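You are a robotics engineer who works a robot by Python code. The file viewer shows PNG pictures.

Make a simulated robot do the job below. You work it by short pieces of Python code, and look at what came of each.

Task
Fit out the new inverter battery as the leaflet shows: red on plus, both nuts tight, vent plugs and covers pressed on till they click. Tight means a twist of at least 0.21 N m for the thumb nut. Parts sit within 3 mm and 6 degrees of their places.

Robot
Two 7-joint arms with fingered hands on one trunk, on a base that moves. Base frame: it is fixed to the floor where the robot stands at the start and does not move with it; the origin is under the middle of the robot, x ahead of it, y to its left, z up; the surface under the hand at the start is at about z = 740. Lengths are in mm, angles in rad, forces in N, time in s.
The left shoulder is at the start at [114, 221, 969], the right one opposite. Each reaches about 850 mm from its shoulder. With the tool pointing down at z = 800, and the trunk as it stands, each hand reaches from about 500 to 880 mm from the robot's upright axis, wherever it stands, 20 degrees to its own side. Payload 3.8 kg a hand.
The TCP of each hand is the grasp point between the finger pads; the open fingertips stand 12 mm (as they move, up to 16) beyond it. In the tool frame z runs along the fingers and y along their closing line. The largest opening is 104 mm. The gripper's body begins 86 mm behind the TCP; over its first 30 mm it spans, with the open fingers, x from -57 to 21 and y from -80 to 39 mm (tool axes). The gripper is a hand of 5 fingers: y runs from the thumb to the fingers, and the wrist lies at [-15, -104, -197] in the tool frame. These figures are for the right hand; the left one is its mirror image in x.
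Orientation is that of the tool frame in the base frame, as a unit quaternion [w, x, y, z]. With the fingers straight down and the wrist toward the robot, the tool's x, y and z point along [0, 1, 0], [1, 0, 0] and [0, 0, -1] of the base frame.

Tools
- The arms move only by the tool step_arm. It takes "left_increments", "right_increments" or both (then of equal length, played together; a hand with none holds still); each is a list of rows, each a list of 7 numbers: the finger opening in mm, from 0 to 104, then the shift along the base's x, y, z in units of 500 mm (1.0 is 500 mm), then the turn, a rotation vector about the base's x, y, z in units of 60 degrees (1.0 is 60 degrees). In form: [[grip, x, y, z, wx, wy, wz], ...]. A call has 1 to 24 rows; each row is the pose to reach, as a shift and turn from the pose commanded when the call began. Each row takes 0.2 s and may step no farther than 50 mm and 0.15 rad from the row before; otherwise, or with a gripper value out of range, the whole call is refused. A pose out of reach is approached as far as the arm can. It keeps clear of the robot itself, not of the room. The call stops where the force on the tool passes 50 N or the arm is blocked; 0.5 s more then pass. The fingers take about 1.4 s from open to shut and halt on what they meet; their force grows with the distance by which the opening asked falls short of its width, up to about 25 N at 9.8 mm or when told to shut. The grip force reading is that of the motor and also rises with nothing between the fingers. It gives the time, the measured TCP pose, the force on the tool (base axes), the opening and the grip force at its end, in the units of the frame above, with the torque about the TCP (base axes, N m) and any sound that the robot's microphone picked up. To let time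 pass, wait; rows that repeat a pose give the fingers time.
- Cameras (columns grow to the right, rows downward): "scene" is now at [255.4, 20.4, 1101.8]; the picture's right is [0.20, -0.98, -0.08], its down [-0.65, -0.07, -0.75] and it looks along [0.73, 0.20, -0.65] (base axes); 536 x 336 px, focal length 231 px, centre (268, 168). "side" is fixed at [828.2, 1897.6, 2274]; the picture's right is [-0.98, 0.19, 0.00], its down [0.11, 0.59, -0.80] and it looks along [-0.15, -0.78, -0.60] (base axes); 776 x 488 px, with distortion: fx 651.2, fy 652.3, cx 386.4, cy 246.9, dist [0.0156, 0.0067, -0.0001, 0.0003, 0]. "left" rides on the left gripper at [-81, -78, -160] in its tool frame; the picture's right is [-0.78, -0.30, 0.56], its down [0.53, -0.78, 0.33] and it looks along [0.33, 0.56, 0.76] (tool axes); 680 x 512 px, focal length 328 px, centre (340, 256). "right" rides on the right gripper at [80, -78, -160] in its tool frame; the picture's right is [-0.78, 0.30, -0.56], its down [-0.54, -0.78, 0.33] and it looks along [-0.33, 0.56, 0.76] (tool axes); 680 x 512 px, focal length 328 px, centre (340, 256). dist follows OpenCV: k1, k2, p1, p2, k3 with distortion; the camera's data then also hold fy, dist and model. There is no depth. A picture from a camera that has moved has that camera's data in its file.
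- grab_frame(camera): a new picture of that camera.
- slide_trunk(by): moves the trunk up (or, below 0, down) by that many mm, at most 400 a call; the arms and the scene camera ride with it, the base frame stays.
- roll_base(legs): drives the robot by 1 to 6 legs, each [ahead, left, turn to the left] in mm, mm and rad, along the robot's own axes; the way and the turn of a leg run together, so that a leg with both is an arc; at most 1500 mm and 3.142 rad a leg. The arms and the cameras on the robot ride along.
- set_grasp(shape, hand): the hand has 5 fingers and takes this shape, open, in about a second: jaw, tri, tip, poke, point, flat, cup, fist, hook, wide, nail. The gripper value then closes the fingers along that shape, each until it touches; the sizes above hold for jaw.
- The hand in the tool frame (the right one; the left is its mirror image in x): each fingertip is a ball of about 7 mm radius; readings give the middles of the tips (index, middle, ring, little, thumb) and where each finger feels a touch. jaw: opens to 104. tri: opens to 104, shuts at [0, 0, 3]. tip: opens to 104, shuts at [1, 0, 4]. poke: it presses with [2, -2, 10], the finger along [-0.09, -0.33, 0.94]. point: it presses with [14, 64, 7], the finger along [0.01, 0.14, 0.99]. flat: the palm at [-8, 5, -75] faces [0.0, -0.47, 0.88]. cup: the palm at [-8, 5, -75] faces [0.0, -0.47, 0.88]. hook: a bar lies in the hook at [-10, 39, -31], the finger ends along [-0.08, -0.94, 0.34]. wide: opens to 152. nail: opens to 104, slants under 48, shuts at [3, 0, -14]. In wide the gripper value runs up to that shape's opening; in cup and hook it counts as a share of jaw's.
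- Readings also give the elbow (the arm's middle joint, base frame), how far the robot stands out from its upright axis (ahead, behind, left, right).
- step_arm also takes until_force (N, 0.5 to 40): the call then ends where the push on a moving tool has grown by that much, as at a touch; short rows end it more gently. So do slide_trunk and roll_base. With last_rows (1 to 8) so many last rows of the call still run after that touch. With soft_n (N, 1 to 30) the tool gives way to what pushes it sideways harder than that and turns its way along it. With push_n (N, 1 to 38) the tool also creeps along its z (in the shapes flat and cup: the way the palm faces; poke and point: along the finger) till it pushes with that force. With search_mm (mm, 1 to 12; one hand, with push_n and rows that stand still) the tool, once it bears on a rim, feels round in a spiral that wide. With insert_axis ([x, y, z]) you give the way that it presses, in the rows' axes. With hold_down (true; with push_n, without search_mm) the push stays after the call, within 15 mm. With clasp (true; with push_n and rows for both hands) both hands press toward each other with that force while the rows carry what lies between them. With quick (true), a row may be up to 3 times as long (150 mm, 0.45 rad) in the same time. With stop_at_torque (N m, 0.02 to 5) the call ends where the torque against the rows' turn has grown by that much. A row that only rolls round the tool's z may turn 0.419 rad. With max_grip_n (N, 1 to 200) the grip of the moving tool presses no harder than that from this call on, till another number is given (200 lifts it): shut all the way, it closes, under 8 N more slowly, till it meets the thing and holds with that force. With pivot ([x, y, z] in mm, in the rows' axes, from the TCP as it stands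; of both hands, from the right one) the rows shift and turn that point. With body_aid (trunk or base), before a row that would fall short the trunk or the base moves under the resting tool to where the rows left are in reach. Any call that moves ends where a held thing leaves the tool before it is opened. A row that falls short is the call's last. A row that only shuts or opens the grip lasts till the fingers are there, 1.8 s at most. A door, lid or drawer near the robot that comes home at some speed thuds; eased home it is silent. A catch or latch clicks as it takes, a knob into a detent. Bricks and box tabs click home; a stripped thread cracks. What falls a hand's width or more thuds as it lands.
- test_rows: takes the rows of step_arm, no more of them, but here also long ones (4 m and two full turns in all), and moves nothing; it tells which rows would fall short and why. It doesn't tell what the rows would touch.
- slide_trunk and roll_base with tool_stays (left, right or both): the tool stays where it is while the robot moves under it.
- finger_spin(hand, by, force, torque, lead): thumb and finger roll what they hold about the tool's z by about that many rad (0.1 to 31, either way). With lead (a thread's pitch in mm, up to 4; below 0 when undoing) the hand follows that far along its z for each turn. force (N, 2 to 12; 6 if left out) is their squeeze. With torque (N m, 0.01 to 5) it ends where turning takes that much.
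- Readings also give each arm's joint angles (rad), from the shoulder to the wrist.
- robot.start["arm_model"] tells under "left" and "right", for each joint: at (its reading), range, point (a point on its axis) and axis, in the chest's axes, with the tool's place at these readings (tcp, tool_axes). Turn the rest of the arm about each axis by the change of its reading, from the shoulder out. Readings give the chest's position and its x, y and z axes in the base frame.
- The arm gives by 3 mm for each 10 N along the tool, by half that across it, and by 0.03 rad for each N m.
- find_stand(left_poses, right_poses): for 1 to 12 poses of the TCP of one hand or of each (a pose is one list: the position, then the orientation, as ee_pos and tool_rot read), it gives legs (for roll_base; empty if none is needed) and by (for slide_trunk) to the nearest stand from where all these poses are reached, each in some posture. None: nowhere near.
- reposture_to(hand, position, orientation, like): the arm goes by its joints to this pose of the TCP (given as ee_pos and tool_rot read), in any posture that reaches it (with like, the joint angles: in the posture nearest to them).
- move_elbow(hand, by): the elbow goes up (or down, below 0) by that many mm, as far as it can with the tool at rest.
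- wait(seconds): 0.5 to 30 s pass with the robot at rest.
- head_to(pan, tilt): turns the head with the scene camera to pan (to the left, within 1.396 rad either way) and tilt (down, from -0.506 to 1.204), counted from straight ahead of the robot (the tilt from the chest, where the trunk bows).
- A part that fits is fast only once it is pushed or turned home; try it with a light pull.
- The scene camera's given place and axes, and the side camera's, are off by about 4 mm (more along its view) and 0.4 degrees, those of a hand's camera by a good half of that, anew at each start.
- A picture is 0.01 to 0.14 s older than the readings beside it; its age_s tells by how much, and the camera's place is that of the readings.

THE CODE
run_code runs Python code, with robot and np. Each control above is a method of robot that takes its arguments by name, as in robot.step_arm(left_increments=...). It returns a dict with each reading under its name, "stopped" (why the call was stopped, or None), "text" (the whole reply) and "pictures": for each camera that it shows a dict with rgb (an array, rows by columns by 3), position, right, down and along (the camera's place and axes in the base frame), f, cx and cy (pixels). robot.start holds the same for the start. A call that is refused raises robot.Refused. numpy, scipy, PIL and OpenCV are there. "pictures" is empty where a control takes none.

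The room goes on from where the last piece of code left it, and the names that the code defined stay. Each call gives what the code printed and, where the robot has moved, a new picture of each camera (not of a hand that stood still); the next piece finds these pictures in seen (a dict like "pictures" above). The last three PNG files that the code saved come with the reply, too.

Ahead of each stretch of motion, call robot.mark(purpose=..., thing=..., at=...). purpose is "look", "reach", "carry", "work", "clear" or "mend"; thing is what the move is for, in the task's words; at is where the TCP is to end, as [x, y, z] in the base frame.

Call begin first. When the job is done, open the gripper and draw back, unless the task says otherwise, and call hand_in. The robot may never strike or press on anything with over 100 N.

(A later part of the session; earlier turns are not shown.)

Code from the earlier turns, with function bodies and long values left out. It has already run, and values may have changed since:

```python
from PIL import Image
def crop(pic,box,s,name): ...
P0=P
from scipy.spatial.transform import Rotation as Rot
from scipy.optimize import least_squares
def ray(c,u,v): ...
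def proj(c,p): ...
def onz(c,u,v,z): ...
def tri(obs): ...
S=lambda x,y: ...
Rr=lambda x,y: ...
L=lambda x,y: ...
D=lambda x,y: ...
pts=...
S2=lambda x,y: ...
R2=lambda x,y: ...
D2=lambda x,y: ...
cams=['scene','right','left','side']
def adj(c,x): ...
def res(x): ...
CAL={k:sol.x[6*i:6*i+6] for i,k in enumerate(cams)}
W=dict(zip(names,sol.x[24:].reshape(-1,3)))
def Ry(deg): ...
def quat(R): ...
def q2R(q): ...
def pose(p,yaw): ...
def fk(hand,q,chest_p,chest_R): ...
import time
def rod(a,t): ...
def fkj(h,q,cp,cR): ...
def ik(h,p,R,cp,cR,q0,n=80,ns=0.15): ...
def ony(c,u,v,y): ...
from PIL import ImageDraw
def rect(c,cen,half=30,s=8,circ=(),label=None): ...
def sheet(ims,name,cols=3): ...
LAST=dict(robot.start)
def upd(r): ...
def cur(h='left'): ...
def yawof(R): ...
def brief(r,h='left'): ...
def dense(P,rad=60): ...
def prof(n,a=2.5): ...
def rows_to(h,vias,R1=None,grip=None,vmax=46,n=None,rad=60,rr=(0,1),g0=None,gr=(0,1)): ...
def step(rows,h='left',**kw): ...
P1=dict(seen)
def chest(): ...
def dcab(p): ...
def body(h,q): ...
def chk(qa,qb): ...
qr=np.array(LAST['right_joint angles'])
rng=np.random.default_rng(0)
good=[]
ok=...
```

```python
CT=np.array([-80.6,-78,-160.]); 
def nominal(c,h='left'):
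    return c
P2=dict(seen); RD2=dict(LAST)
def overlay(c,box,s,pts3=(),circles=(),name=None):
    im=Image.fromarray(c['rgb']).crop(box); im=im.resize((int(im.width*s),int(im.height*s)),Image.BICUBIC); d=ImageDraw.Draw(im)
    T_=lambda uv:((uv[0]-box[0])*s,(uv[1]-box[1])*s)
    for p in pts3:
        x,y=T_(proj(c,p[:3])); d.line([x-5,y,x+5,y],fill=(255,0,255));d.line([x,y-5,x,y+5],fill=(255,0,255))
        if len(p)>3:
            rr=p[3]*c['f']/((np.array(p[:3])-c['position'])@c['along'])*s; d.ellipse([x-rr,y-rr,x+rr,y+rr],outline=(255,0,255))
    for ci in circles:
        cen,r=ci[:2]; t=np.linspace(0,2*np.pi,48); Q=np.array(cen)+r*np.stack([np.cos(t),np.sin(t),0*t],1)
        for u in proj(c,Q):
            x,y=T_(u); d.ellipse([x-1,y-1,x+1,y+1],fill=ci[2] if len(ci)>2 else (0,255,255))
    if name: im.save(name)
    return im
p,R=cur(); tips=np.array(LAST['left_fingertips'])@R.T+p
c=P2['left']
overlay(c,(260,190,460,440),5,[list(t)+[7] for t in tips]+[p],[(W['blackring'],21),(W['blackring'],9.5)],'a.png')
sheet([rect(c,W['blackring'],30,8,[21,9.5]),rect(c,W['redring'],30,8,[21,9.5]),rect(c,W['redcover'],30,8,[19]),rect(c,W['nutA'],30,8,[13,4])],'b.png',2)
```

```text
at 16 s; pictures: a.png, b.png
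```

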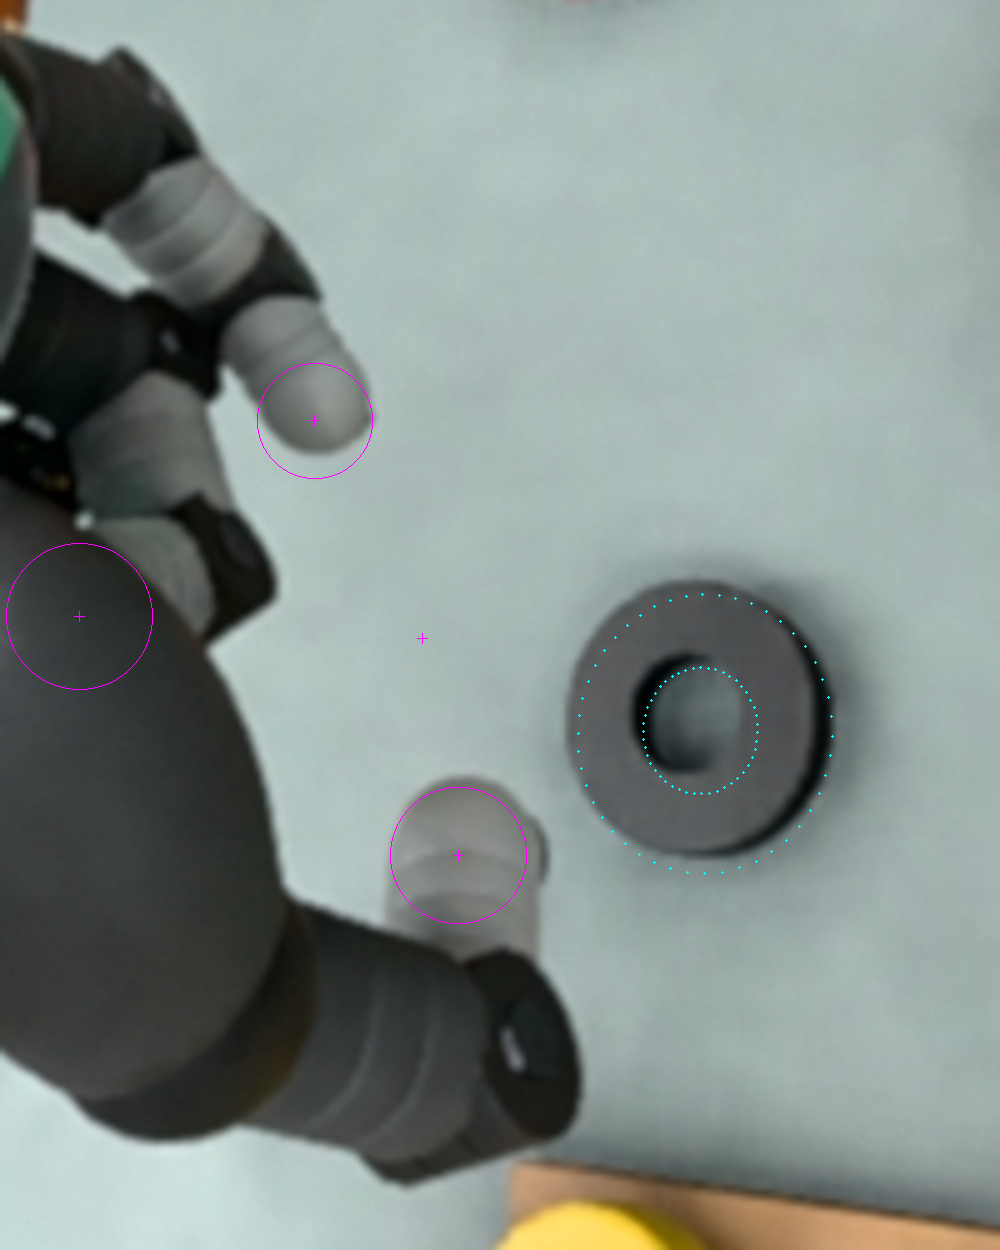

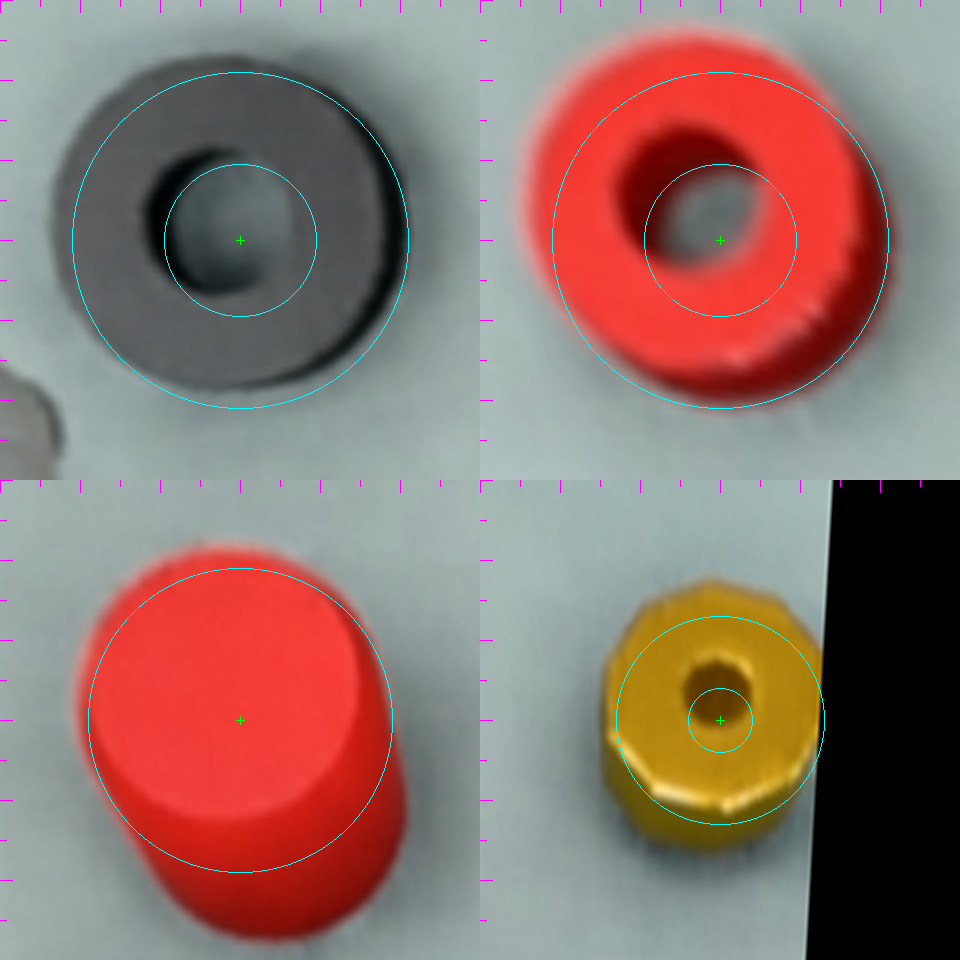

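```python
from scipy.ndimage import map_coordinates, gaussian_filter1d
def samp(c,Q):
    uv=proj(c,Q.reshape(-1,3))-.5; im=c['rgb'].astype(float)
    return np.stack([map_coordinates(im[...,k],[uv[:,1],uv[:,0]],order=3,mode='nearest') for k in range(3)],-1).reshape(Q.shape)
def fitc(c,cen,r,w=(4,2,1.2),fixr=False,ang=None,N=72,sign=0,verbose=False):
    cen=np.array(cen,float); r0=r
    th=np.linspace(0,2*np.pi,N,endpoint=False) if ang is None else np.radians(np.concatenate([np.arange(a,b,360/N) for a,b in ang]))
    U=np.stack([np.cos(th),np.sin(th),0*th],1)
    for ww in w:
        ww=min(ww,r*.8); d=np.arange(-ww,ww+1e-6,0.1)
        I=samp(c,cen+U[:,None,:]*(r+d)[None,:,None]); g=gaussian_filter1d(I,2,axis=1,order=1,mode='nearest')
        G=np.linalg.norm(g,axis=2) if sign==0 else np.maximum(sign*g.sum(2),0)
        k=G.argmax(1); m=G.max(1); ok=(k>0)&(k<len(d)-1)&(m>0.2*np.median(m))
        E=cen[:2]+U[ok,:2]*(r+d[k[ok]])[:,None]; wt=np.sqrt(np.minimum(m[ok]/np.median(m),1))
        if ok.sum()<6: return cen,r,99
        f=lambda x:wt*(np.linalg.norm(E-x[:2],axis=1)-(r0 if fixr else x[2]))
        s=least_squares(f,[cen[0],cen[1],r],loss='cauchy',f_scale=0.3); cen[:2]=s.x[:2]; r=r0 if fixr else s.x[2]
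    return cen,float(r),float(np.median(np.abs(s.fun)))
IM={}   # id -> (camera name, picture)
for i,PP in enumerate((P0,P1,P2)):
    for k in PP: 
        if k!='side' or i==0: IM[f'{k}{i}']=(k,PP[k])
del IM['scene2']
MOUNT={k:CAL[k].copy() for k in CAL}; IMN={}
def cam(i): 
    k,c=IM[i]; return adj(c,MOUNT[k]+IMN.get(i,np.zeros(6)))
RAD={'redring':21,'blackring':21,'redcover':18,'blackcover':18,'nutA':13.5,'nutB':13.5,'w1':12,'w2':12,'minus':17,'plus':17}
for k in range(1,7): RAD[f'p{k}']=11; RAD[f'h{k}']=12
W['h6']=W['h5']+(W['h5']-W['h1'])/4
OBS={}
def autoobs(i,keys,show=True,w=(4,2,1.2)):
    c=cam(i); ims=[]
    for k in keys:
        ce,r,e=fitc(c,W[k],RAD[k],w=w); OBS[(i,k)]=tuple(proj(c,ce))+(0.25,)
        ims.append(rect(c,ce,26,4,[r],f'{i} {k} r{r:.1f} e{e:.2f}'))
    return ims
ims=[]
ims+=autoobs('left2',['redring','blackring','redcover','p5'])
ims+=autoobs('left1',['redring','blackring','redcover','w1','w2','p1','p2','p3','p4','p5'])
ims+=autoobs('left0',['blackring','redcover','w1','w2','p1','p2','p3','p4','p5','p6'])
ims+=autoobs('right0',['redring','redcover','blackcover','w1','w2','p1','p2','h1','minus','h5'])
ims+=autoobs('right1',['h1','h2','h3','h4','h5','h6','minus','nutA','nutB'])
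ims+=autoobs('scene1',['h1','h2','h3','h4','minus','plus','w1','w2'])
ims+=autoobs('scene0',['h1','h2','h3','h4','minus','plus','w1','w2','blackcover'])
sheet(ims[:35],'a.png',7);sheet(ims[35:],'b.png',7)
```

```text
at 16 s; pictures: a.png, b.png
```

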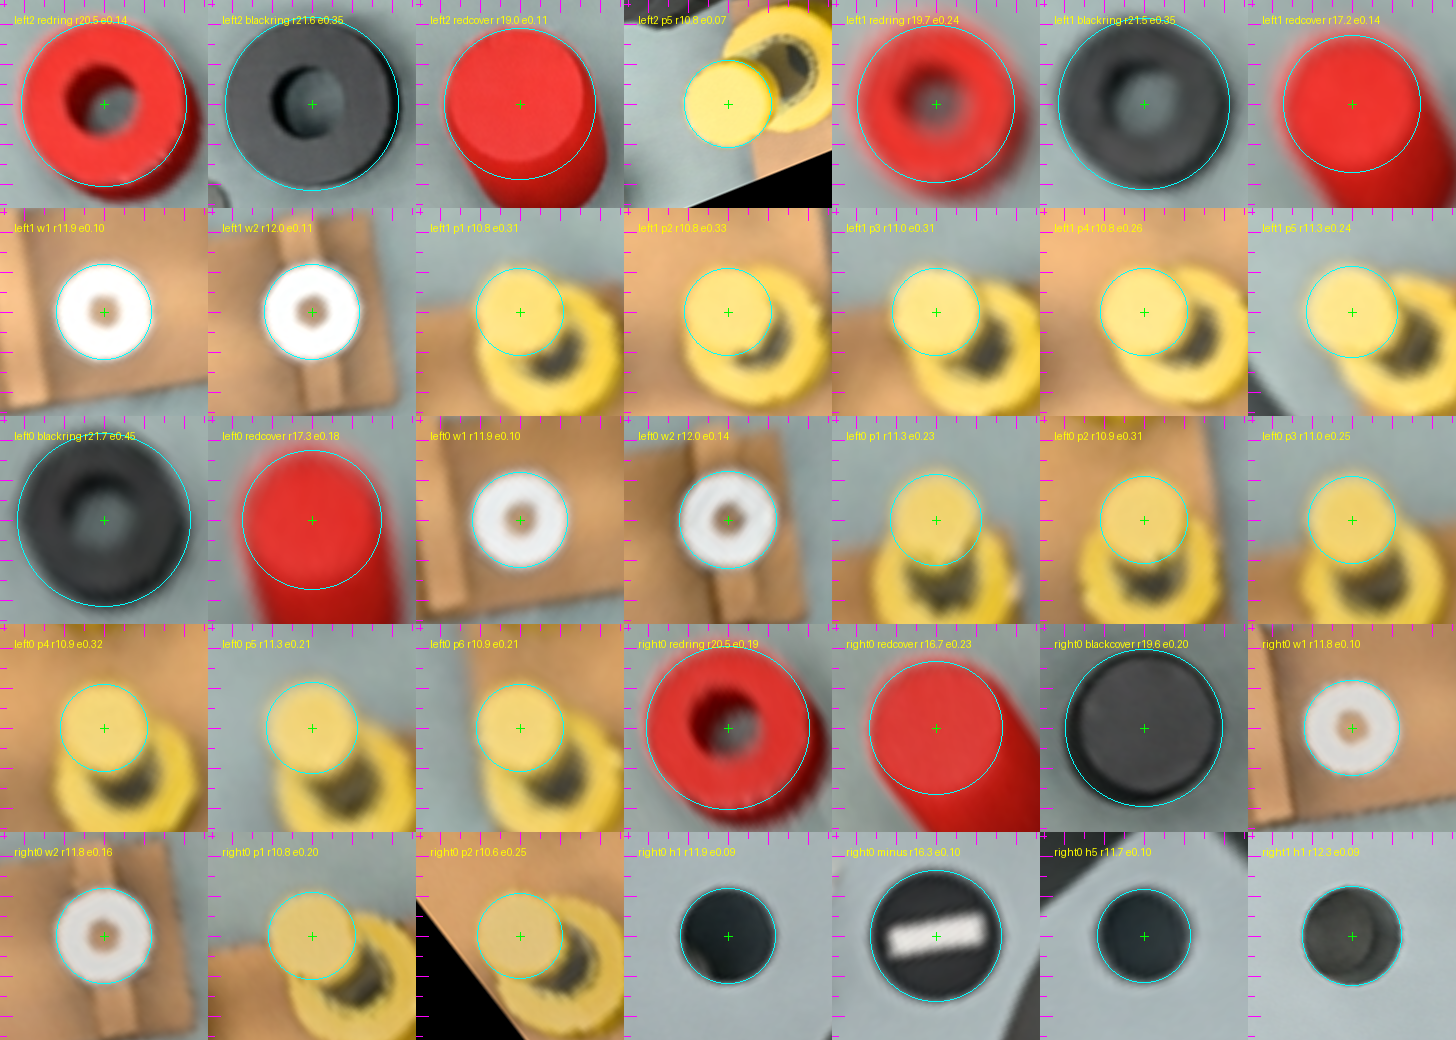

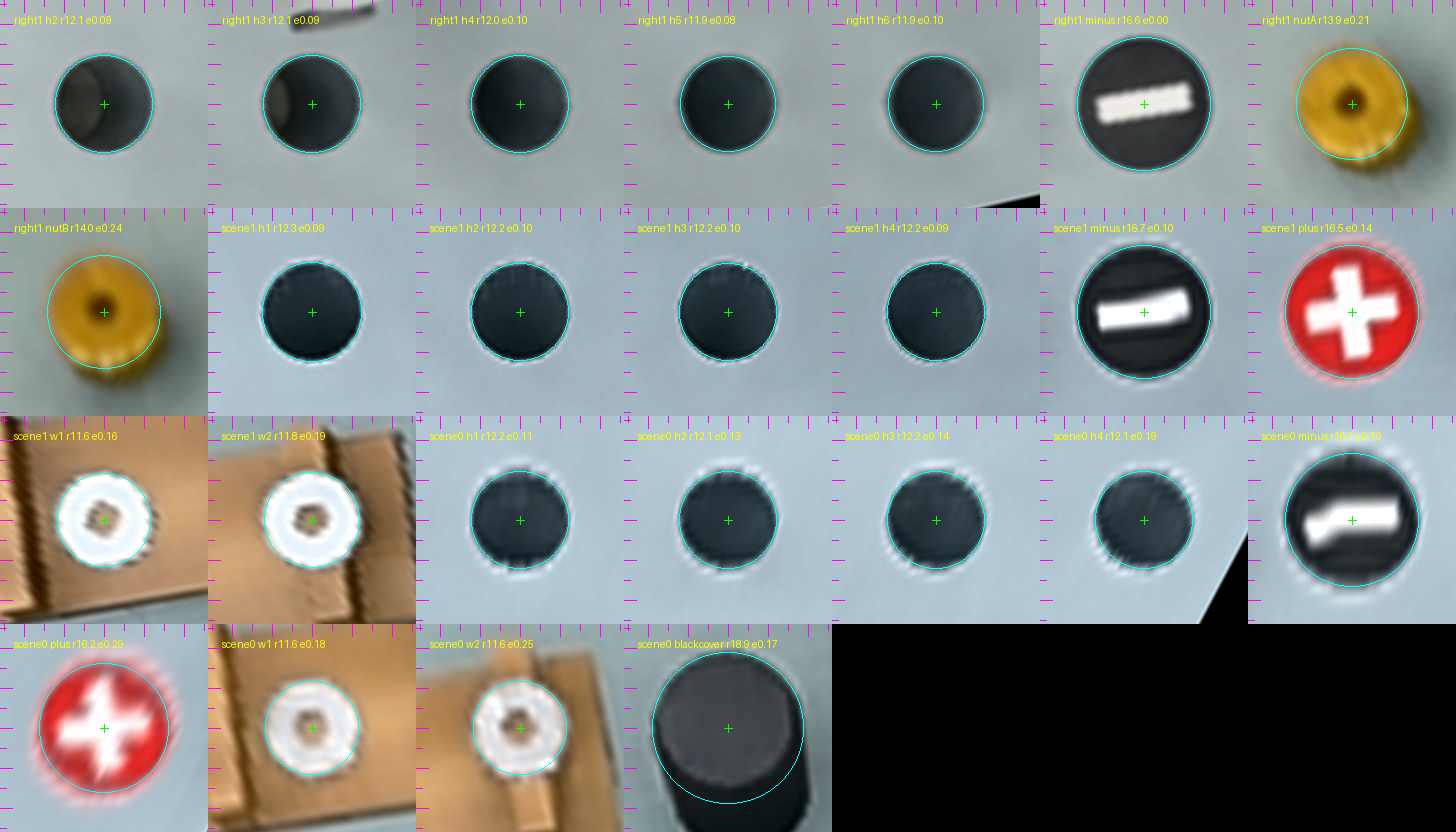

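```python
def farang(c,p,hw=95):
    d=np.array(p)-c['position']; a=np.degrees(np.arctan2(d[1],d[0])); return [(a-hw,a+hw)]
def blob(c,p,rad=9):
    uv=proj(c,p); z=(np.array(p)-c['position'])@c['along']; rp=rad*1.25*c['f']/z+1.5
    im=c['rgb'].astype(float)
    for it in range(3):
        yy,xx=np.mgrid[0:im.shape[0],0:im.shape[1]]; m=((xx+.5-uv[0])**2+(yy+.5-uv[1])**2)<rp**2
        v=(im[...,0]-im[...,1])/(im[...,0]+20)*m; wv=np.clip((v-0.12)/0.25,0,1)
        uv=np.array([(wv*(xx+.5)).sum(),(wv*(yy+.5)).sum()])/wv.sum()
    return uv
RAD.update(redcover=17,blackcover=17,nutA=14,nutB=14,redring=20.8,blackring=20.8)
TALL={'redring','blackring','redcover','blackcover','nutA','nutB'}|{f'p{k}' for k in range(1,7)}
def autoobs(i,keys,w=(4,2,1.2)):
    c=cam(i); ims=[]
    for k in keys:
        if k[0]=='f' and len(k)==2:
            uv=blob(c,W[k]); OBS[(i,k)]=tuple(uv)+(0.3,); ce=onz(c,*uv,W[k][2]); r=5;e=0
        elif k in TALL:
            ce,r,e=fitc(c,W[k],RAD[k],w=w,fixr=True,ang=farang(c,W[k])); OBS[(i,k)]=tuple(proj(c,ce))+(0.35,)
        else:
            ce,r,e=fitc(c,W[k],RAD[k],w=w); OBS[(i,k)]=tuple(proj(c,ce))+(0.15,)
        ims.append(rect(c,ce,26,4,[r],f'{i} {k} r{r:.1f} e{e:.2f}'))
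    return ims
ims=[]
ims+=autoobs('left2',['redring','blackring','redcover','p5','p3','nutA'],w=(5,2,1.2))
ims+=autoobs('left1',['redring','blackring','redcover','p1','p2','p3','p4','p5','nutA','nutB','f1','f2','f3','f4','f5'])
ims+=autoobs('left0',['blackring','redcover','p1','p2','p3','p4','p5','p6','f1','f2','f3','f4','f5','f6'])
ims+=autoobs('right0',['redring','redcover','blackcover','p1','p2','nutA','nutB','f1','f2','f3','f4','f5'])
ims+=autoobs('right1',['nutA','nutB','f2','f3','f4','f5'])
ims+=autoobs('scene0',['blackcover','f1','f2','f3','f4','f5','f6'])
for k,o in pts.items():
    for c,u,v in o:
        cn=[n for n in cams if P0[n] is c][0]+'0'
        if (cn,k) not in OBS: OBS[(cn,k)]=(u,v,0.5)
from scipy.sparse import lil_matrix
PRI={'scene':(3,0.005),'side':(3,0.005),'right':(2,0.003),'left':(2,0.003)}
EXTRA=[]
def BA(verbose=True):
    global IMN
    ids=[i for i in IM if any(k[0]==i for k in OBS)]
    cnt={}
    for (i,k) in OBS: cnt[k]=cnt.get(k,0)+1
    nm=[k for k in cnt]; ni={k:j for j,k in enumerate(nm)}
    o0=24+6*len(ids); by={i:[(ni[k],)+OBS[(i,k)] for (ii,k) in OBS if ii==i] for i in ids}; by={i:np.array(v) for i,v in by.items()}
    W0=np.array([W[k] for k in nm]); hs=[ni[k] for k in nm if k in('h1','h2','h3','h4','h5','h6','minus','plus','cFL','cBL','cFR')]
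    def f(x):
        X=x[o0:].reshape(-1,3); r=[]
        for j,i in enumerate(ids):
            k,c=IM[i]; m=cams.index(k); c2=adj(c,x[6*m:6*m+6]+x[24+6*j:30+6*j]); b=by[i]
            r.append(((proj(c2,X[b[:,0].astype(int)])-b[:,1:3])/b[:,3:4]).ravel())
            r.append(x[24+6*j:27+6*j]/0.7);r.append(x[27+6*j:30+6*j]/0.0015)
        for m,k in enumerate(cams): r+= [x[6*m:6*m+3]/PRI[k][0],x[6*m+3:6*m+6]/PRI[k][1]]
        r.append((X[hs,2]-X[hs,2].mean())/0.15); r.append((X-W0).ravel()/30)
        for e in EXTRA: r.append(np.atleast_1d(e(X,ni)))
        return np.concatenate(r)
    x0=np.r_[np.concatenate([MOUNT[k] for k in cams]),np.concatenate([IMN.get(i,np.zeros(6)) for i in ids]),W0.ravel()]
    s=least_squares(f,x0,loss='soft_l1',x_scale='jac',max_nfev=25)
    for m,k in enumerate(cams): MOUNT[k]=s.x[6*m:6*m+6]
    for j,i in enumerate(ids): IMN[i]=s.x[24+6*j:30+6*j]
    for k in nm: W[k]=s.x[o0+3*ni[k]:o0+3*ni[k]+3]
    if verbose:
        print('cost',round(s.cost,1),len(s.fun)-len(x0))
        for k in cams: print(k,MOUNT[k][:3],np.degrees(MOUNT[k][3:]))
        for i in ids[-9:]: print(' ',i,IMN[i][:3],np.degrees(IMN[i][3:]))
    return s
t0=time.time();s=BA();print(time.time()-t0)
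print('; '.join(f'{k} {W[k]}' for k in W))
sheet(ims[:35],'a.png',7)
```

```text
cost 22.0 325
scene [-0.47  1.25  0.55] [-0.08 -0.07  0.14]
right [ 0.91 -1.15 -5.07] [ 0.01 -0.    0.02]
left [0.98 1.62 1.81] [-0.06 -0.09  0.07]
side [-0.71  0.24 -1.36] [ 0.06 -0.13 -0.06]
  scene0 [ 0.06 -0.01 -0.06] [-0.   -0.01  0.01]
  right0 [ 0.1  -0.31 -0.42] [ 0.04 -0.01  0.02]
  left0 [ 0.36 -0.17  0.11] [ 0.01  0.01 -0.02]
  side0 [-0.04  0.01 -0.07] [ 0.01 -0.01 -0.01]
  scene1 [-0.08  0.07  0.09] [-0.    0.01  0.  ]
  right1 [0.01 0.17 0.13] [-0.04  0.01 -0.01]
  left1 [-0.3   0.01  0.27] [ 0.01 -0.07  0.03]
  left2 [ 0.07  0.35 -0.2 ] [-0.03  0.03  0.01]
2.1861484050750732
redring [809.88 492.37 748.19]; blackring [656.7  447.71 746.6 ]; redcover [749.04 378.56 768.85]; blackcover [439.39  60.2  770.84]; nutA [801.66 300.14 751.82]; nutB [902.52 216.56 751.99]; w1 [495.37 174.39 744.18]; w2 [507.08 127.8  752.16]; f1 [603.81 231.35 798.99]; f2 [583.46 161.15 799.26]; f3 [619.77 110.3  799.3 ]; f4 [684.79 110.36 799.57]; f5 [712.96 184.06 799.54]; f6 [523.2  511.   799.44]; p1 [591.85 313.5  788.14]; p2 [530.21 303.57 788.17]; p3 [581.34 377.32 788.9 ]; p4 [520.06 368.01 788.5 ]; p5 [571.3  441.36 788.84]; p6 [510.25 432.09 788.03]; trayc [615.55 296.94 744.04]; wtray1 [468.01 211.46 743.57]; wtray2 [487.32 104.21 738.27]; leafcorner [761.57 123.63 742.31]; batcorner_bot [616.6   23.5  744.26]; h1 [501.78 -29.89 943.3 ]; h2 [509.99 -81.26 943.32]; h3 [ 518.23 -132.58  943.32]; h4 [ 526.43 -183.86  943.32]; minus [591.66 -71.98 943.39]; plus [ 615.62 -219.11  943.34]; cFL [448.56   0.26 943.31]; cBL [621.49  27.66 943.32]; cFR [ 501.24 -331.18  943.32]; negtop [583.38 -25.86 980.93]; h5 [ 534.65 -235.4   943.32]; h6 [ 542.87 -286.76  943.32]
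at 16 s; pictures: a.png
```

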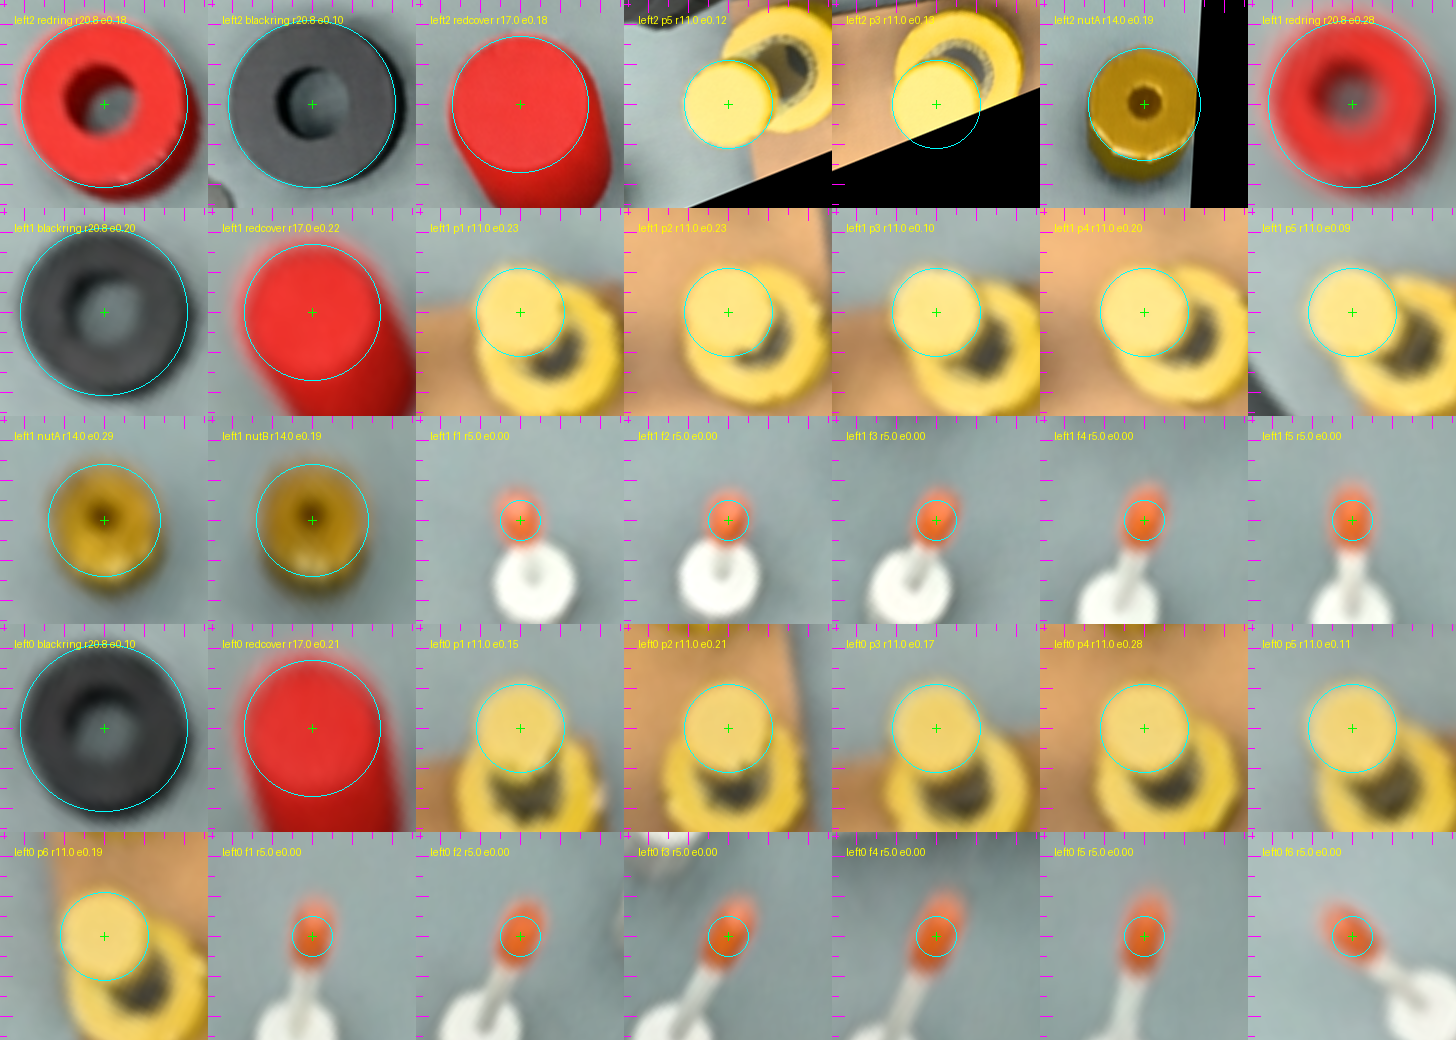

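```python
def tipsw(h='left'):
    p,R=cur(h); return np.array(LAST[h+'_fingertips'])@R.T+p
def pinch_tool(): 
    t=np.array(LAST['left_fingertips']); return (t[0]+t[4])/2
Rg=Ry(35)
tgt=W['blackring'].copy(); tgt-=Rg@np.array([-1.0,-0.7,0]); tgt[2]=750
r=step(rows_to('left',[tgt],Rg,grip=60,vmax=25)); print(r['left_fingertips'],r['left_elbow'])
NI=[3]
def snap(names=('left',)):
    out=[]
    for n in names:
        i=f'{n}{NI[0]}'; IM[i]=(n,robot.grab_frame(camera=n)['pictures'][n]); out.append(i)
    NI[0]+=1; return out if len(out)>1 else out[0]
i=snap(); c=cam(i)
overlay(c,(260,190,460,440),4,[list(t)+[7] for t in tipsw()[[0,4]]]+[cur()[0]],[(W['blackring'],21),(W['blackring'],9)],'a.png')
```

```text
t=17.3 stop=None p=[657.  449.1 747.2] yaw=35.1 tilt=[-0.1   0.05] F=[0.5, 0.1, -0.6] T=[0.01, 0.03, 0.01] open=59.5 gf=0.0
    {"left joints allow a turn about the tool's z of": [2.269, -1.047]}
[[0.0, 36.8, -5.0], [8.2, -4.1, -47.5], [25.3, -6.8, -54.2], [36.5, -7.5, -62.1], [-0.2, -37.8, -6.0]] [250.7, 390.8, 847.1]
at 17 s; pictures: scene, left, side, a.png
```

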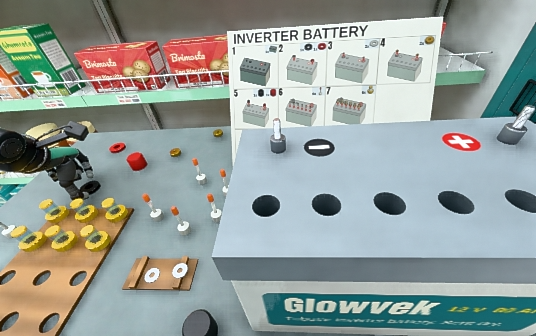

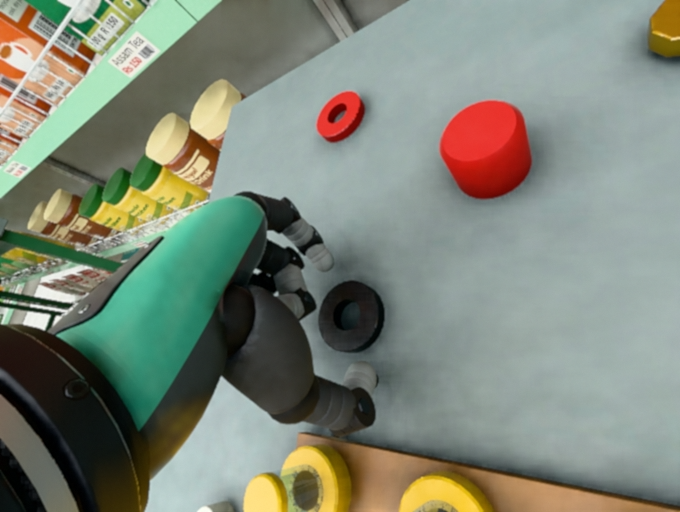

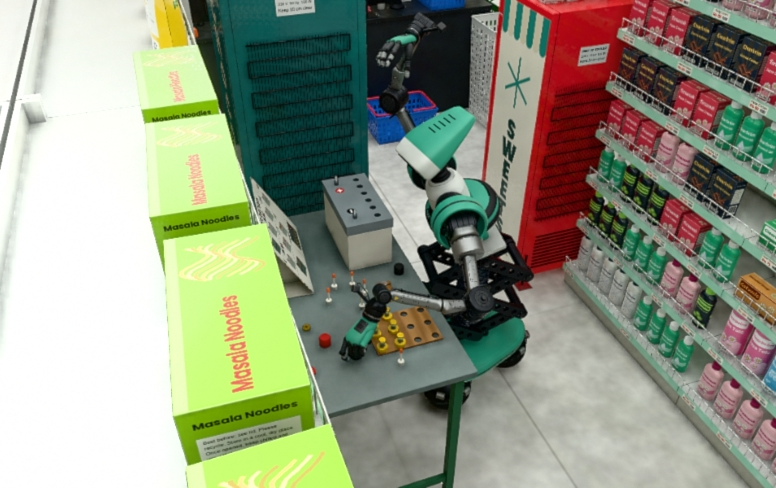

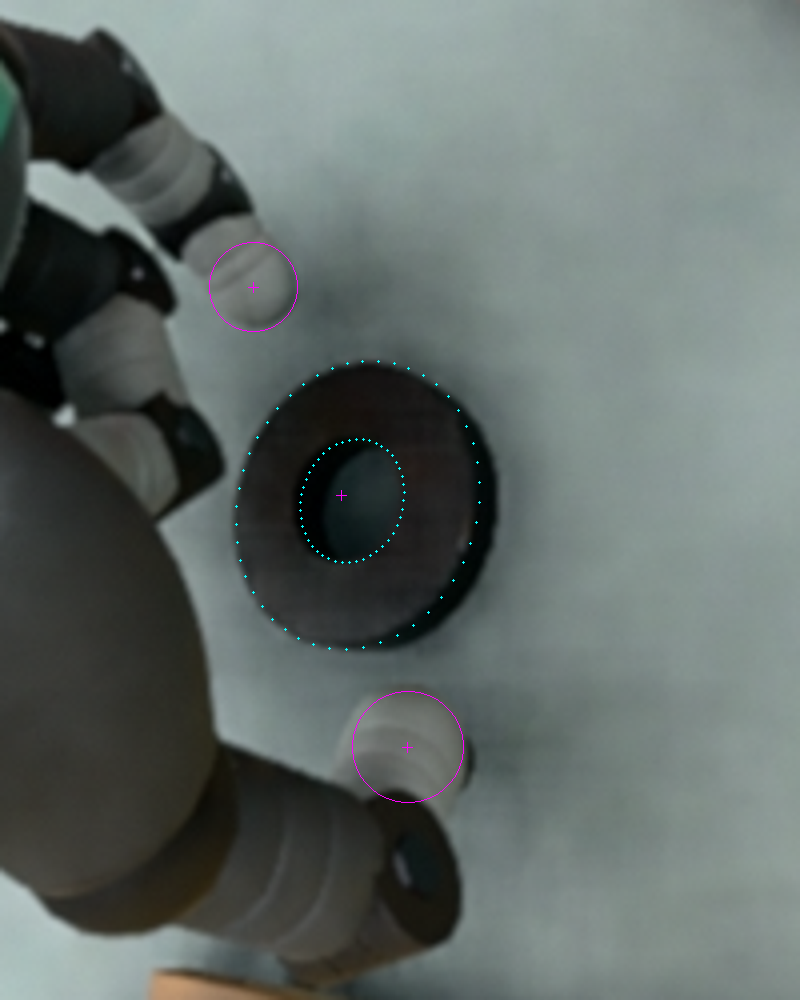

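```python
LOG=[]
_upd=upd
def upd(r):
    _upd(r); LOG.append({k:v for k,v in r.items() if k!='pictures'})
    if r.get('pictures',{}).get('left') is not None: LAST['camL']=r['pictures']['left']
    else: LAST.pop('camL',None)
    return r
def lin(d,n,g,rv=(0,0,0)):
    return [[float(g)]+list(np.array(d,float)*(k+1)/n/500)+list(np.array(rv,float)*(k+1)/n/np.radians(60)) for k in range(n)]
r=step(lin([0,-0.3,-14],5,54),until_force=3); print(r['left_fingertips'],list(r['pictures']))
print(tipsw()[[0,4]], fkj('left',r['left_joint angles'],*chest())[0])
```

```text
t=18.9 stop=stopped in row 5 (left hand): the force on the tool changed by as much as was asked; the commanded pose now lies on the row's line, as far along as the tool got p=[657.6 447.5 740.2] yaw=35.1 tilt=[-0.1   0.05] F=[0.3, 0.9, 0.5] T=[-0.02, -0.02, -0.01] open=53.0 gf=0.1
    {"left joints allow a turn about the tool's z of": [2.269, -1.047], 'stopped in row 5 (left hand)': "the force on the tool changed by as much as was asked; the commanded pose now lies on the row's line, as far along as the tool got"}
[[0.1, 36.2, -9.5], [8.2, -4.1, -47.5], [25.4, -7.3, -57.6], [35.9, -9.0, -61.4], [0.4, -36.3, -11.4]] []
[[687.16 468.43 749.64]
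 [627.69 426.96 751.66]] [657.62 447.78 740.96]
at 19 s; pictures: scene, left, side
```

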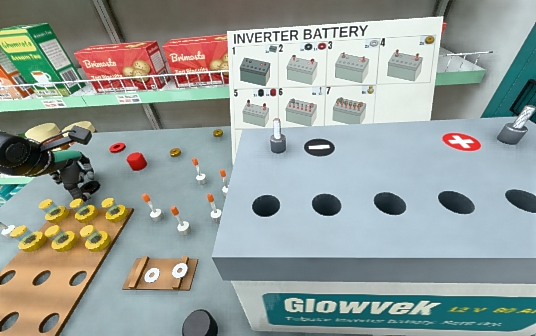

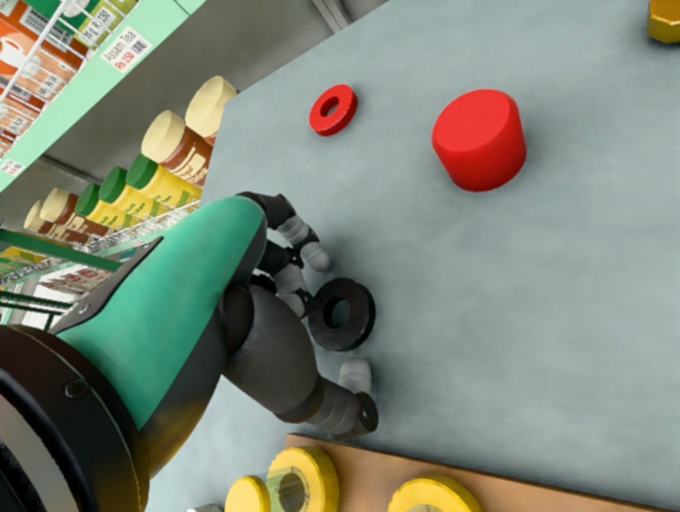

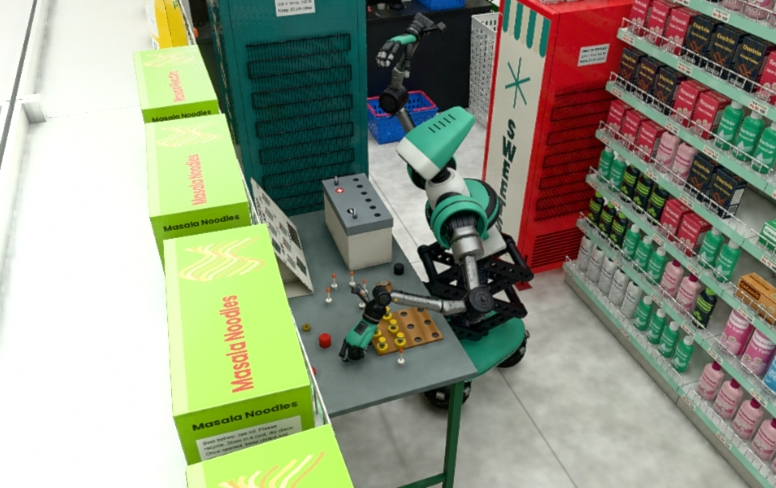

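```python
r=step(lin([0,0,0],2,48),push_n=3); print(r['left_fingertips'])
r=step(lin([0,0,0],4,0),push_n=3,max_grip_n=6); print(r['left_fingertips']); print(r['text'][-600:])
zpick=cur()[0][2]
robot.mark(purpose='carry',thing='black ring',at=[583,-26,945])
r=step(lin([0,0,24],3,0)); print(r['left_fingertips'])
i=snap(); c=cam(i)
overlay(c,(260,190,460,440),4,[list(t)+[7] for t in tipsw()[[0,4]]]+[cur()[0]],[(W['blackring']+[0,0,cur()[0][2]-zpick],21)],'a.png')
```

```text
t=20.2 stop=None p=[657.8 448.4 735.8] yaw=35.1 tilt=[-0.1   0.05] F=[0.8, -0.9, 0.1] T=[0.02, -0.01, 0.01] open=48.3 gf=0.1
    {'left_mean force': [-0.1, -0.03, 0.45], 'right_mean force': [0.01, -0.06, 0.16], "left joints allow a turn about the tool's z of": [2.269, -1.047]}
[[-1.2, 31.2, -13.9], [8.2, -4.1, -47.5], [24.9, -6.9, -54.3], [35.9, -9.0, -61.4], [-0.8, -32.7, -13.7]]
t=22.4 stop=None p=[657.1 448.5 735.6] yaw=35.1 tilt=[-0.05 -0.1 ] F=[-0.4, 0.4, 2.5] T=[-0.02, 0.03, -0.02] open=34.1 gf=6.0
    {'left_mean force': [-0.27, 0.03, 2.72], 'left_touch': [[-1.8, 18.4, -14.2], None, None, None, [-1.1, -19.5, -13.1]], 'right_mean force': [0.24, 0.06, 0.24], "left joints allow a turn about the tool's z of": [2.269, -1.047]}
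[[-1.7, 23.4, -13.5], [9.7, -3.1, -57.9], [25.2, -5.8, -64.4], [37.6, -5.6, -70.2], [-1.8, -25.7, -14.6]]
.0
right_shape: jaw
right_fingertips: [[6.6, 57.7, 2.9], [-11.4, 58.9, 4.6], [-27.3, 58.5, 0.8], [-43.2, 57.1, -19.2], [0.0, -59.6, 1.9]]
right_joint angles: [2.936, 0.407, -0.565, 1.147, -1.534, 1.869, -2.405]
right_elbow: [365.7, -414.2, 1210.8]
left joints allow a turn about the tool's z of: [2.269, -1.047]
trunk travel left (down, up): [-75.0, 381.0]
robot x, y, heading: [121.4, -96.3, -0.002]
stands out: [595.0, 385.0, 603.0, 397.0]
chest position: [199.1, -91.9, 984.1]
chest axes: [[0.9296, 0.0021, -0.3686], [-0.0022, 1.0, 0.0002], [0.3686, 0.0006, 0.9296]]
head pan, tilt: [0.218, 0.346]
t=23.5 stop=None p=[657.1 447.4 757.5] yaw=35.1 tilt=[-0.1   0.05] F=[0.0, -0.1, 0.1] T=[-0.02, -0.01, 0.0] open=33.7 gf=6.0
    {'left_touch': [[-1.4, 18.6, -13.9], None, None, None, [-1.9, -19.6, -13.3]], "left joints allow a turn about the tool's z of": [2.094, -1.047]}
[[-1.7, 23.4, -13.5], [8.9, -2.2, -59.2], [24.9, -4.8, -65.1], [37.6, -5.6, -70.2], [-1.8, -25.7, -14.6]]
at 24 s; pictures: scene, left, side, a.png
```

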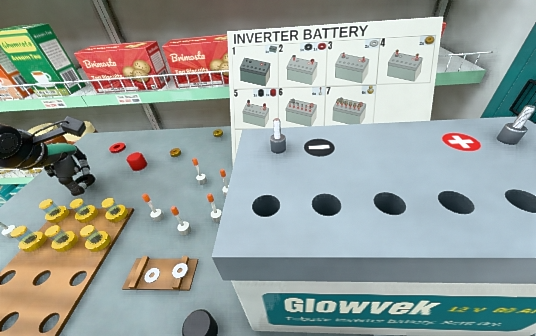

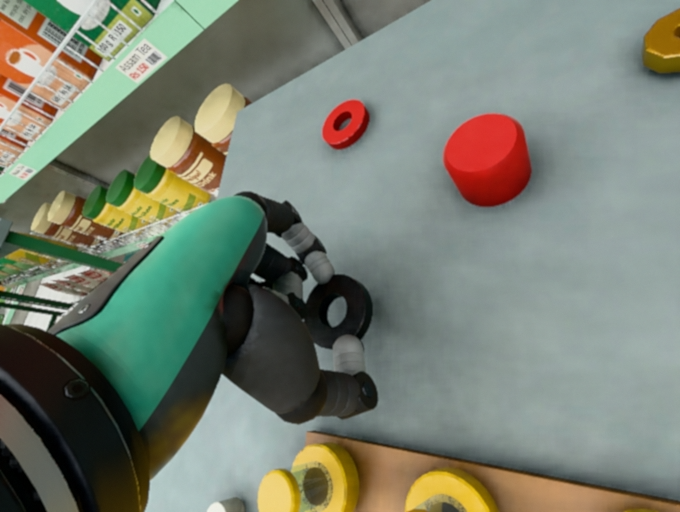

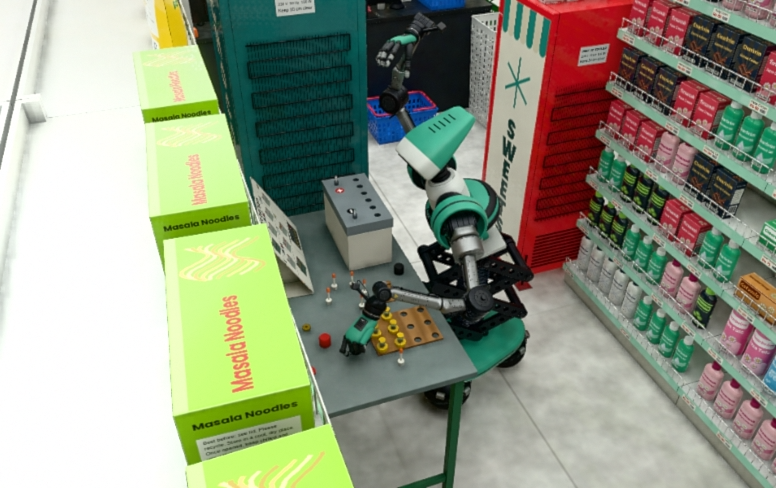

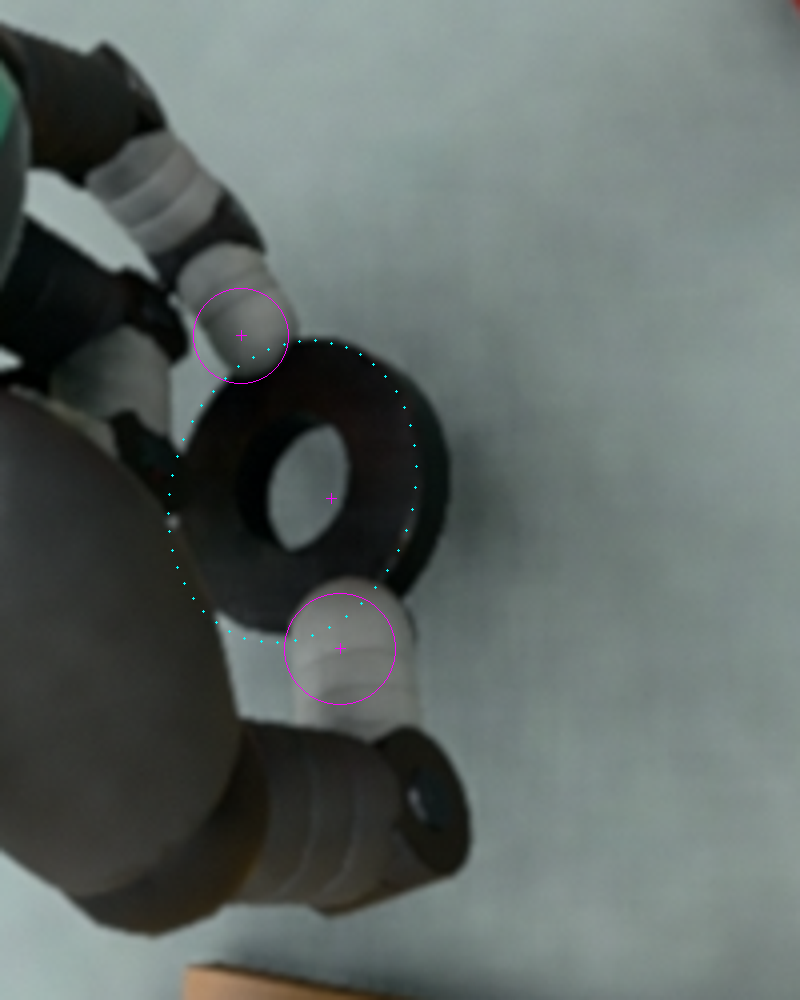

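```python
# left camera in the tool frame (mean of the given places, with the fitted mount error)
def toolcam(pic):
    al=np.array([0.3335,0.5555,0.7617]); ri=np.array([-0.7762,-0.2965,0.5561])
    c=dict(pic); M=TM; c['position']=TP.copy(); c['right'],c['down'],c['along']=M.T
    return adj(c,MOUNT['left'])
TPs=[];TMs=[]
def addtool(pic,rd):
    p=np.array(rd['left_ee_pos']);R=q2R(rd['left_tool_rot'])
    TPs.append(R.T@(pic['position']-p)); TMs.append(R.T@np.array([pic['right'],pic['down'],pic['along']]).T)
addtool(P0['left'],robot.start);addtool(P2['left'],RD2);addtool(IM[i][1],LAST);addtool(seen['left'],LAST)
print(np.array(TPs)); TP=np.array([-80.6,-78,-160.]); U_,_,V_=np.linalg.svd(np.mean(TMs,0)); TM=U_@V_; print((TM*1000).round(1))
def fitsolid(c,cen,circs,up,tilt=(0,0),freetilt=True,zsig=1.0,masks=(),w=(3,1.5,1.0),name=None,show=True,half=32,tsig=0.15):
    """circs: (height, radius, part, halfwidth, sign); part far/near/all; solid's axis = up tilted; edges searched in px"""
    cen=np.array(cen,float); z0=cen[2]; x=np.r_[cen,tilt]; up=np.array(up,float); im=c['rgb'].astype(float)
    def geom(x,dr=0):
        Rm=Rot.from_rotvec([x[3],x[4],0]).as_matrix(); out=[]
        for (h,r,part,hw,sg_),th in zip(circs,TH):
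            out.append(x[:3]+(np.stack([(r+dr)*np.cos(th),(r+dr)*np.sin(th),0*th],1)+up*h)@Rm.T)
        return proj(c,np.concatenate(out))
    d=cen-c['position']; az=np.arctan2(d[1],d[0]); TH=[];SG=[]
    for (h,r,part,hw,sg_) in circs:
        th=az+(np.pi if part=='near' else 0)+np.radians(np.arange(-hw,hw,max(4,30/r))); TH.append(th); SG+= [sg_]*len(th)
    SG=np.array(SG)
    for ww in w:
        A=geom(x); nrm=geom(x,0.1)-A
        # true image normals from the tangents
        T_=np.concatenate([np.gradient(a,axis=0) for a in np.split(A,np.cumsum([len(t) for t in TH])[:-1])]); N=np.stack([-T_[:,1],T_[:,0]],1); N/=np.linalg.norm(N,axis=1)[:,None]; N*=np.sign((N*nrm).sum(1))[:,None]
        dd=np.arange(-ww*1.7,ww*1.7+1e-6,0.1); Q=A[:,None]+N[:,None]*dd[None,:,None]-.5
        I=np.stack([map_coordinates(im[...,k],[Q[...,1],Q[...,0]],order=3,mode='nearest') for k in range(3)],-1)
        g=gaussian_filter1d(I,3,axis=1,order=1,mode='nearest'); G=np.where(SG[:,None]==0,np.linalg.norm(g,axis=2),np.maximum(SG[:,None]*g.sum(2)/1.73,0))
        k=G.argmax(1);m=G.max(1);ok=(k>0)&(k<len(dd)-1)&(m>0.25*np.median(m))
        for (mu,mv,mr) in masks: ok&=np.hypot(A[:,0]-mu,A[:,1]-mv)>mr
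        E=A+N*dd[k][:,None]; wt=np.sqrt(np.minimum(m/np.median(m),1))*ok
        f=lambda y:np.r_[wt*((geom(y)-E)*N).sum(1)/0.3]
        f2=lambda y:np.r_[np.sign(f(y))*np.sqrt(np.log1p(f(y)**2)),(y[2]-z0)/zsig*2,(y[3:]-tilt)/(tsig if freetilt else 1e-4)]
        s=least_squares(f2,x); x=s.x
    e=np.median(np.abs(f(x)[ok]))*.3; out=None
    if show:
        u=proj(c,x[:3]); hp=int(half*c['f']/((x[:3]-c['position'])@c['along'])); box=(int(u[0])-hp,int(u[1])-hp,int(u[0])+hp,int(u[1])+hp); sc=480/(2*hp)
        out=Image.fromarray(c['rgb']).crop(box).resize((480,480),Image.BICUBIC); dr=ImageDraw.Draw(out)
        for a,o in zip(geom(x),ok):
            X,Y=(a[0]-box[0])*sc,(a[1]-box[1])*sc; dr.ellipse([X-1,Y-1,X+1,Y+1],fill=(0,255,255) if o else (255,0,0))
        dr.text((5,5),f'{name or ""} {x[:3].round(1)} {np.degrees(x[3:]).round(1)} e{e:.2f}',fill=(255,255,0))
    return x,e,out
def tipmasks(ct,r=9):
    t=np.array(LAST['left_fingertips'])[[0,4]]
    return [tuple(proj(ct,a))+(r*ct['f']/((a-ct['position'])@ct['along']),) for a in t]
def RING(t=6,ro=21,ri=9): return [(0,ro,'far',85,0),(-t,ro,'near',80,0),(0,ri,'near',65,0),(-t,ri,'far',65,0)]
# thickness from the ring on the table
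for t in (5,6,7):
    x,e,im1=fitsolid(cam('left3'),W['blackring'],RING(t),[0,0,1],freetilt=False,zsig=3); print(t,x,e)
ct=toolcam(IM[i][1])
x,e,im2=fitsolid(ct,[0,0,-10.5],RING(6),[0,0,-1],masks=tipmasks(ct)+[(300,310,16)],zsig=2); print(x,np.degrees(x[3:]),e)
sheet([im1,im2],'a.png')
rows=rows_to('left',[[657,430,960],[610,150,1030],[583.4,-26,1010]],Ry(-35),grip=0,rad=120)
print(len(rows),robot.test_rows(left_increments=rows)['text'])
```

```text
[[ -80.76  -78.   -160.77]
 [ -81.99  -78.03 -160.19]
 [ -81.75  -78.24 -159.29]
 [ -81.75  -78.24 -159.29]]
[[-774.9  536.1  334.8]
 [-297.1 -776.5  555.6]
 [ 557.8  331.1  761. ]]
5 [656.31 447.02 747.7    0.    -0.  ] 0.34694800925071245
6 [656.55 448.13 746.42   0.     0.  ] 0.20540034753702424
7 [656.74 449.21 745.26   0.     0.  ] 0.09897000137255295
[  0.23  -0.1  -11.37   0.01  -0.01] [ 0.34 -0.33] 0.22177019285544347
17 every row is in reach
left fingertips at the last pose, as now bent (base frame): [[602.0, -41.0, 1023.0], [587.0, -17.0, 1068.0], [594.0, -3.0, 1075.0], [599.0, 8.0, 1079.0], [562.0, -13.0, 1024.0]]
at 24 s; pictures: scene, side, a.png
```

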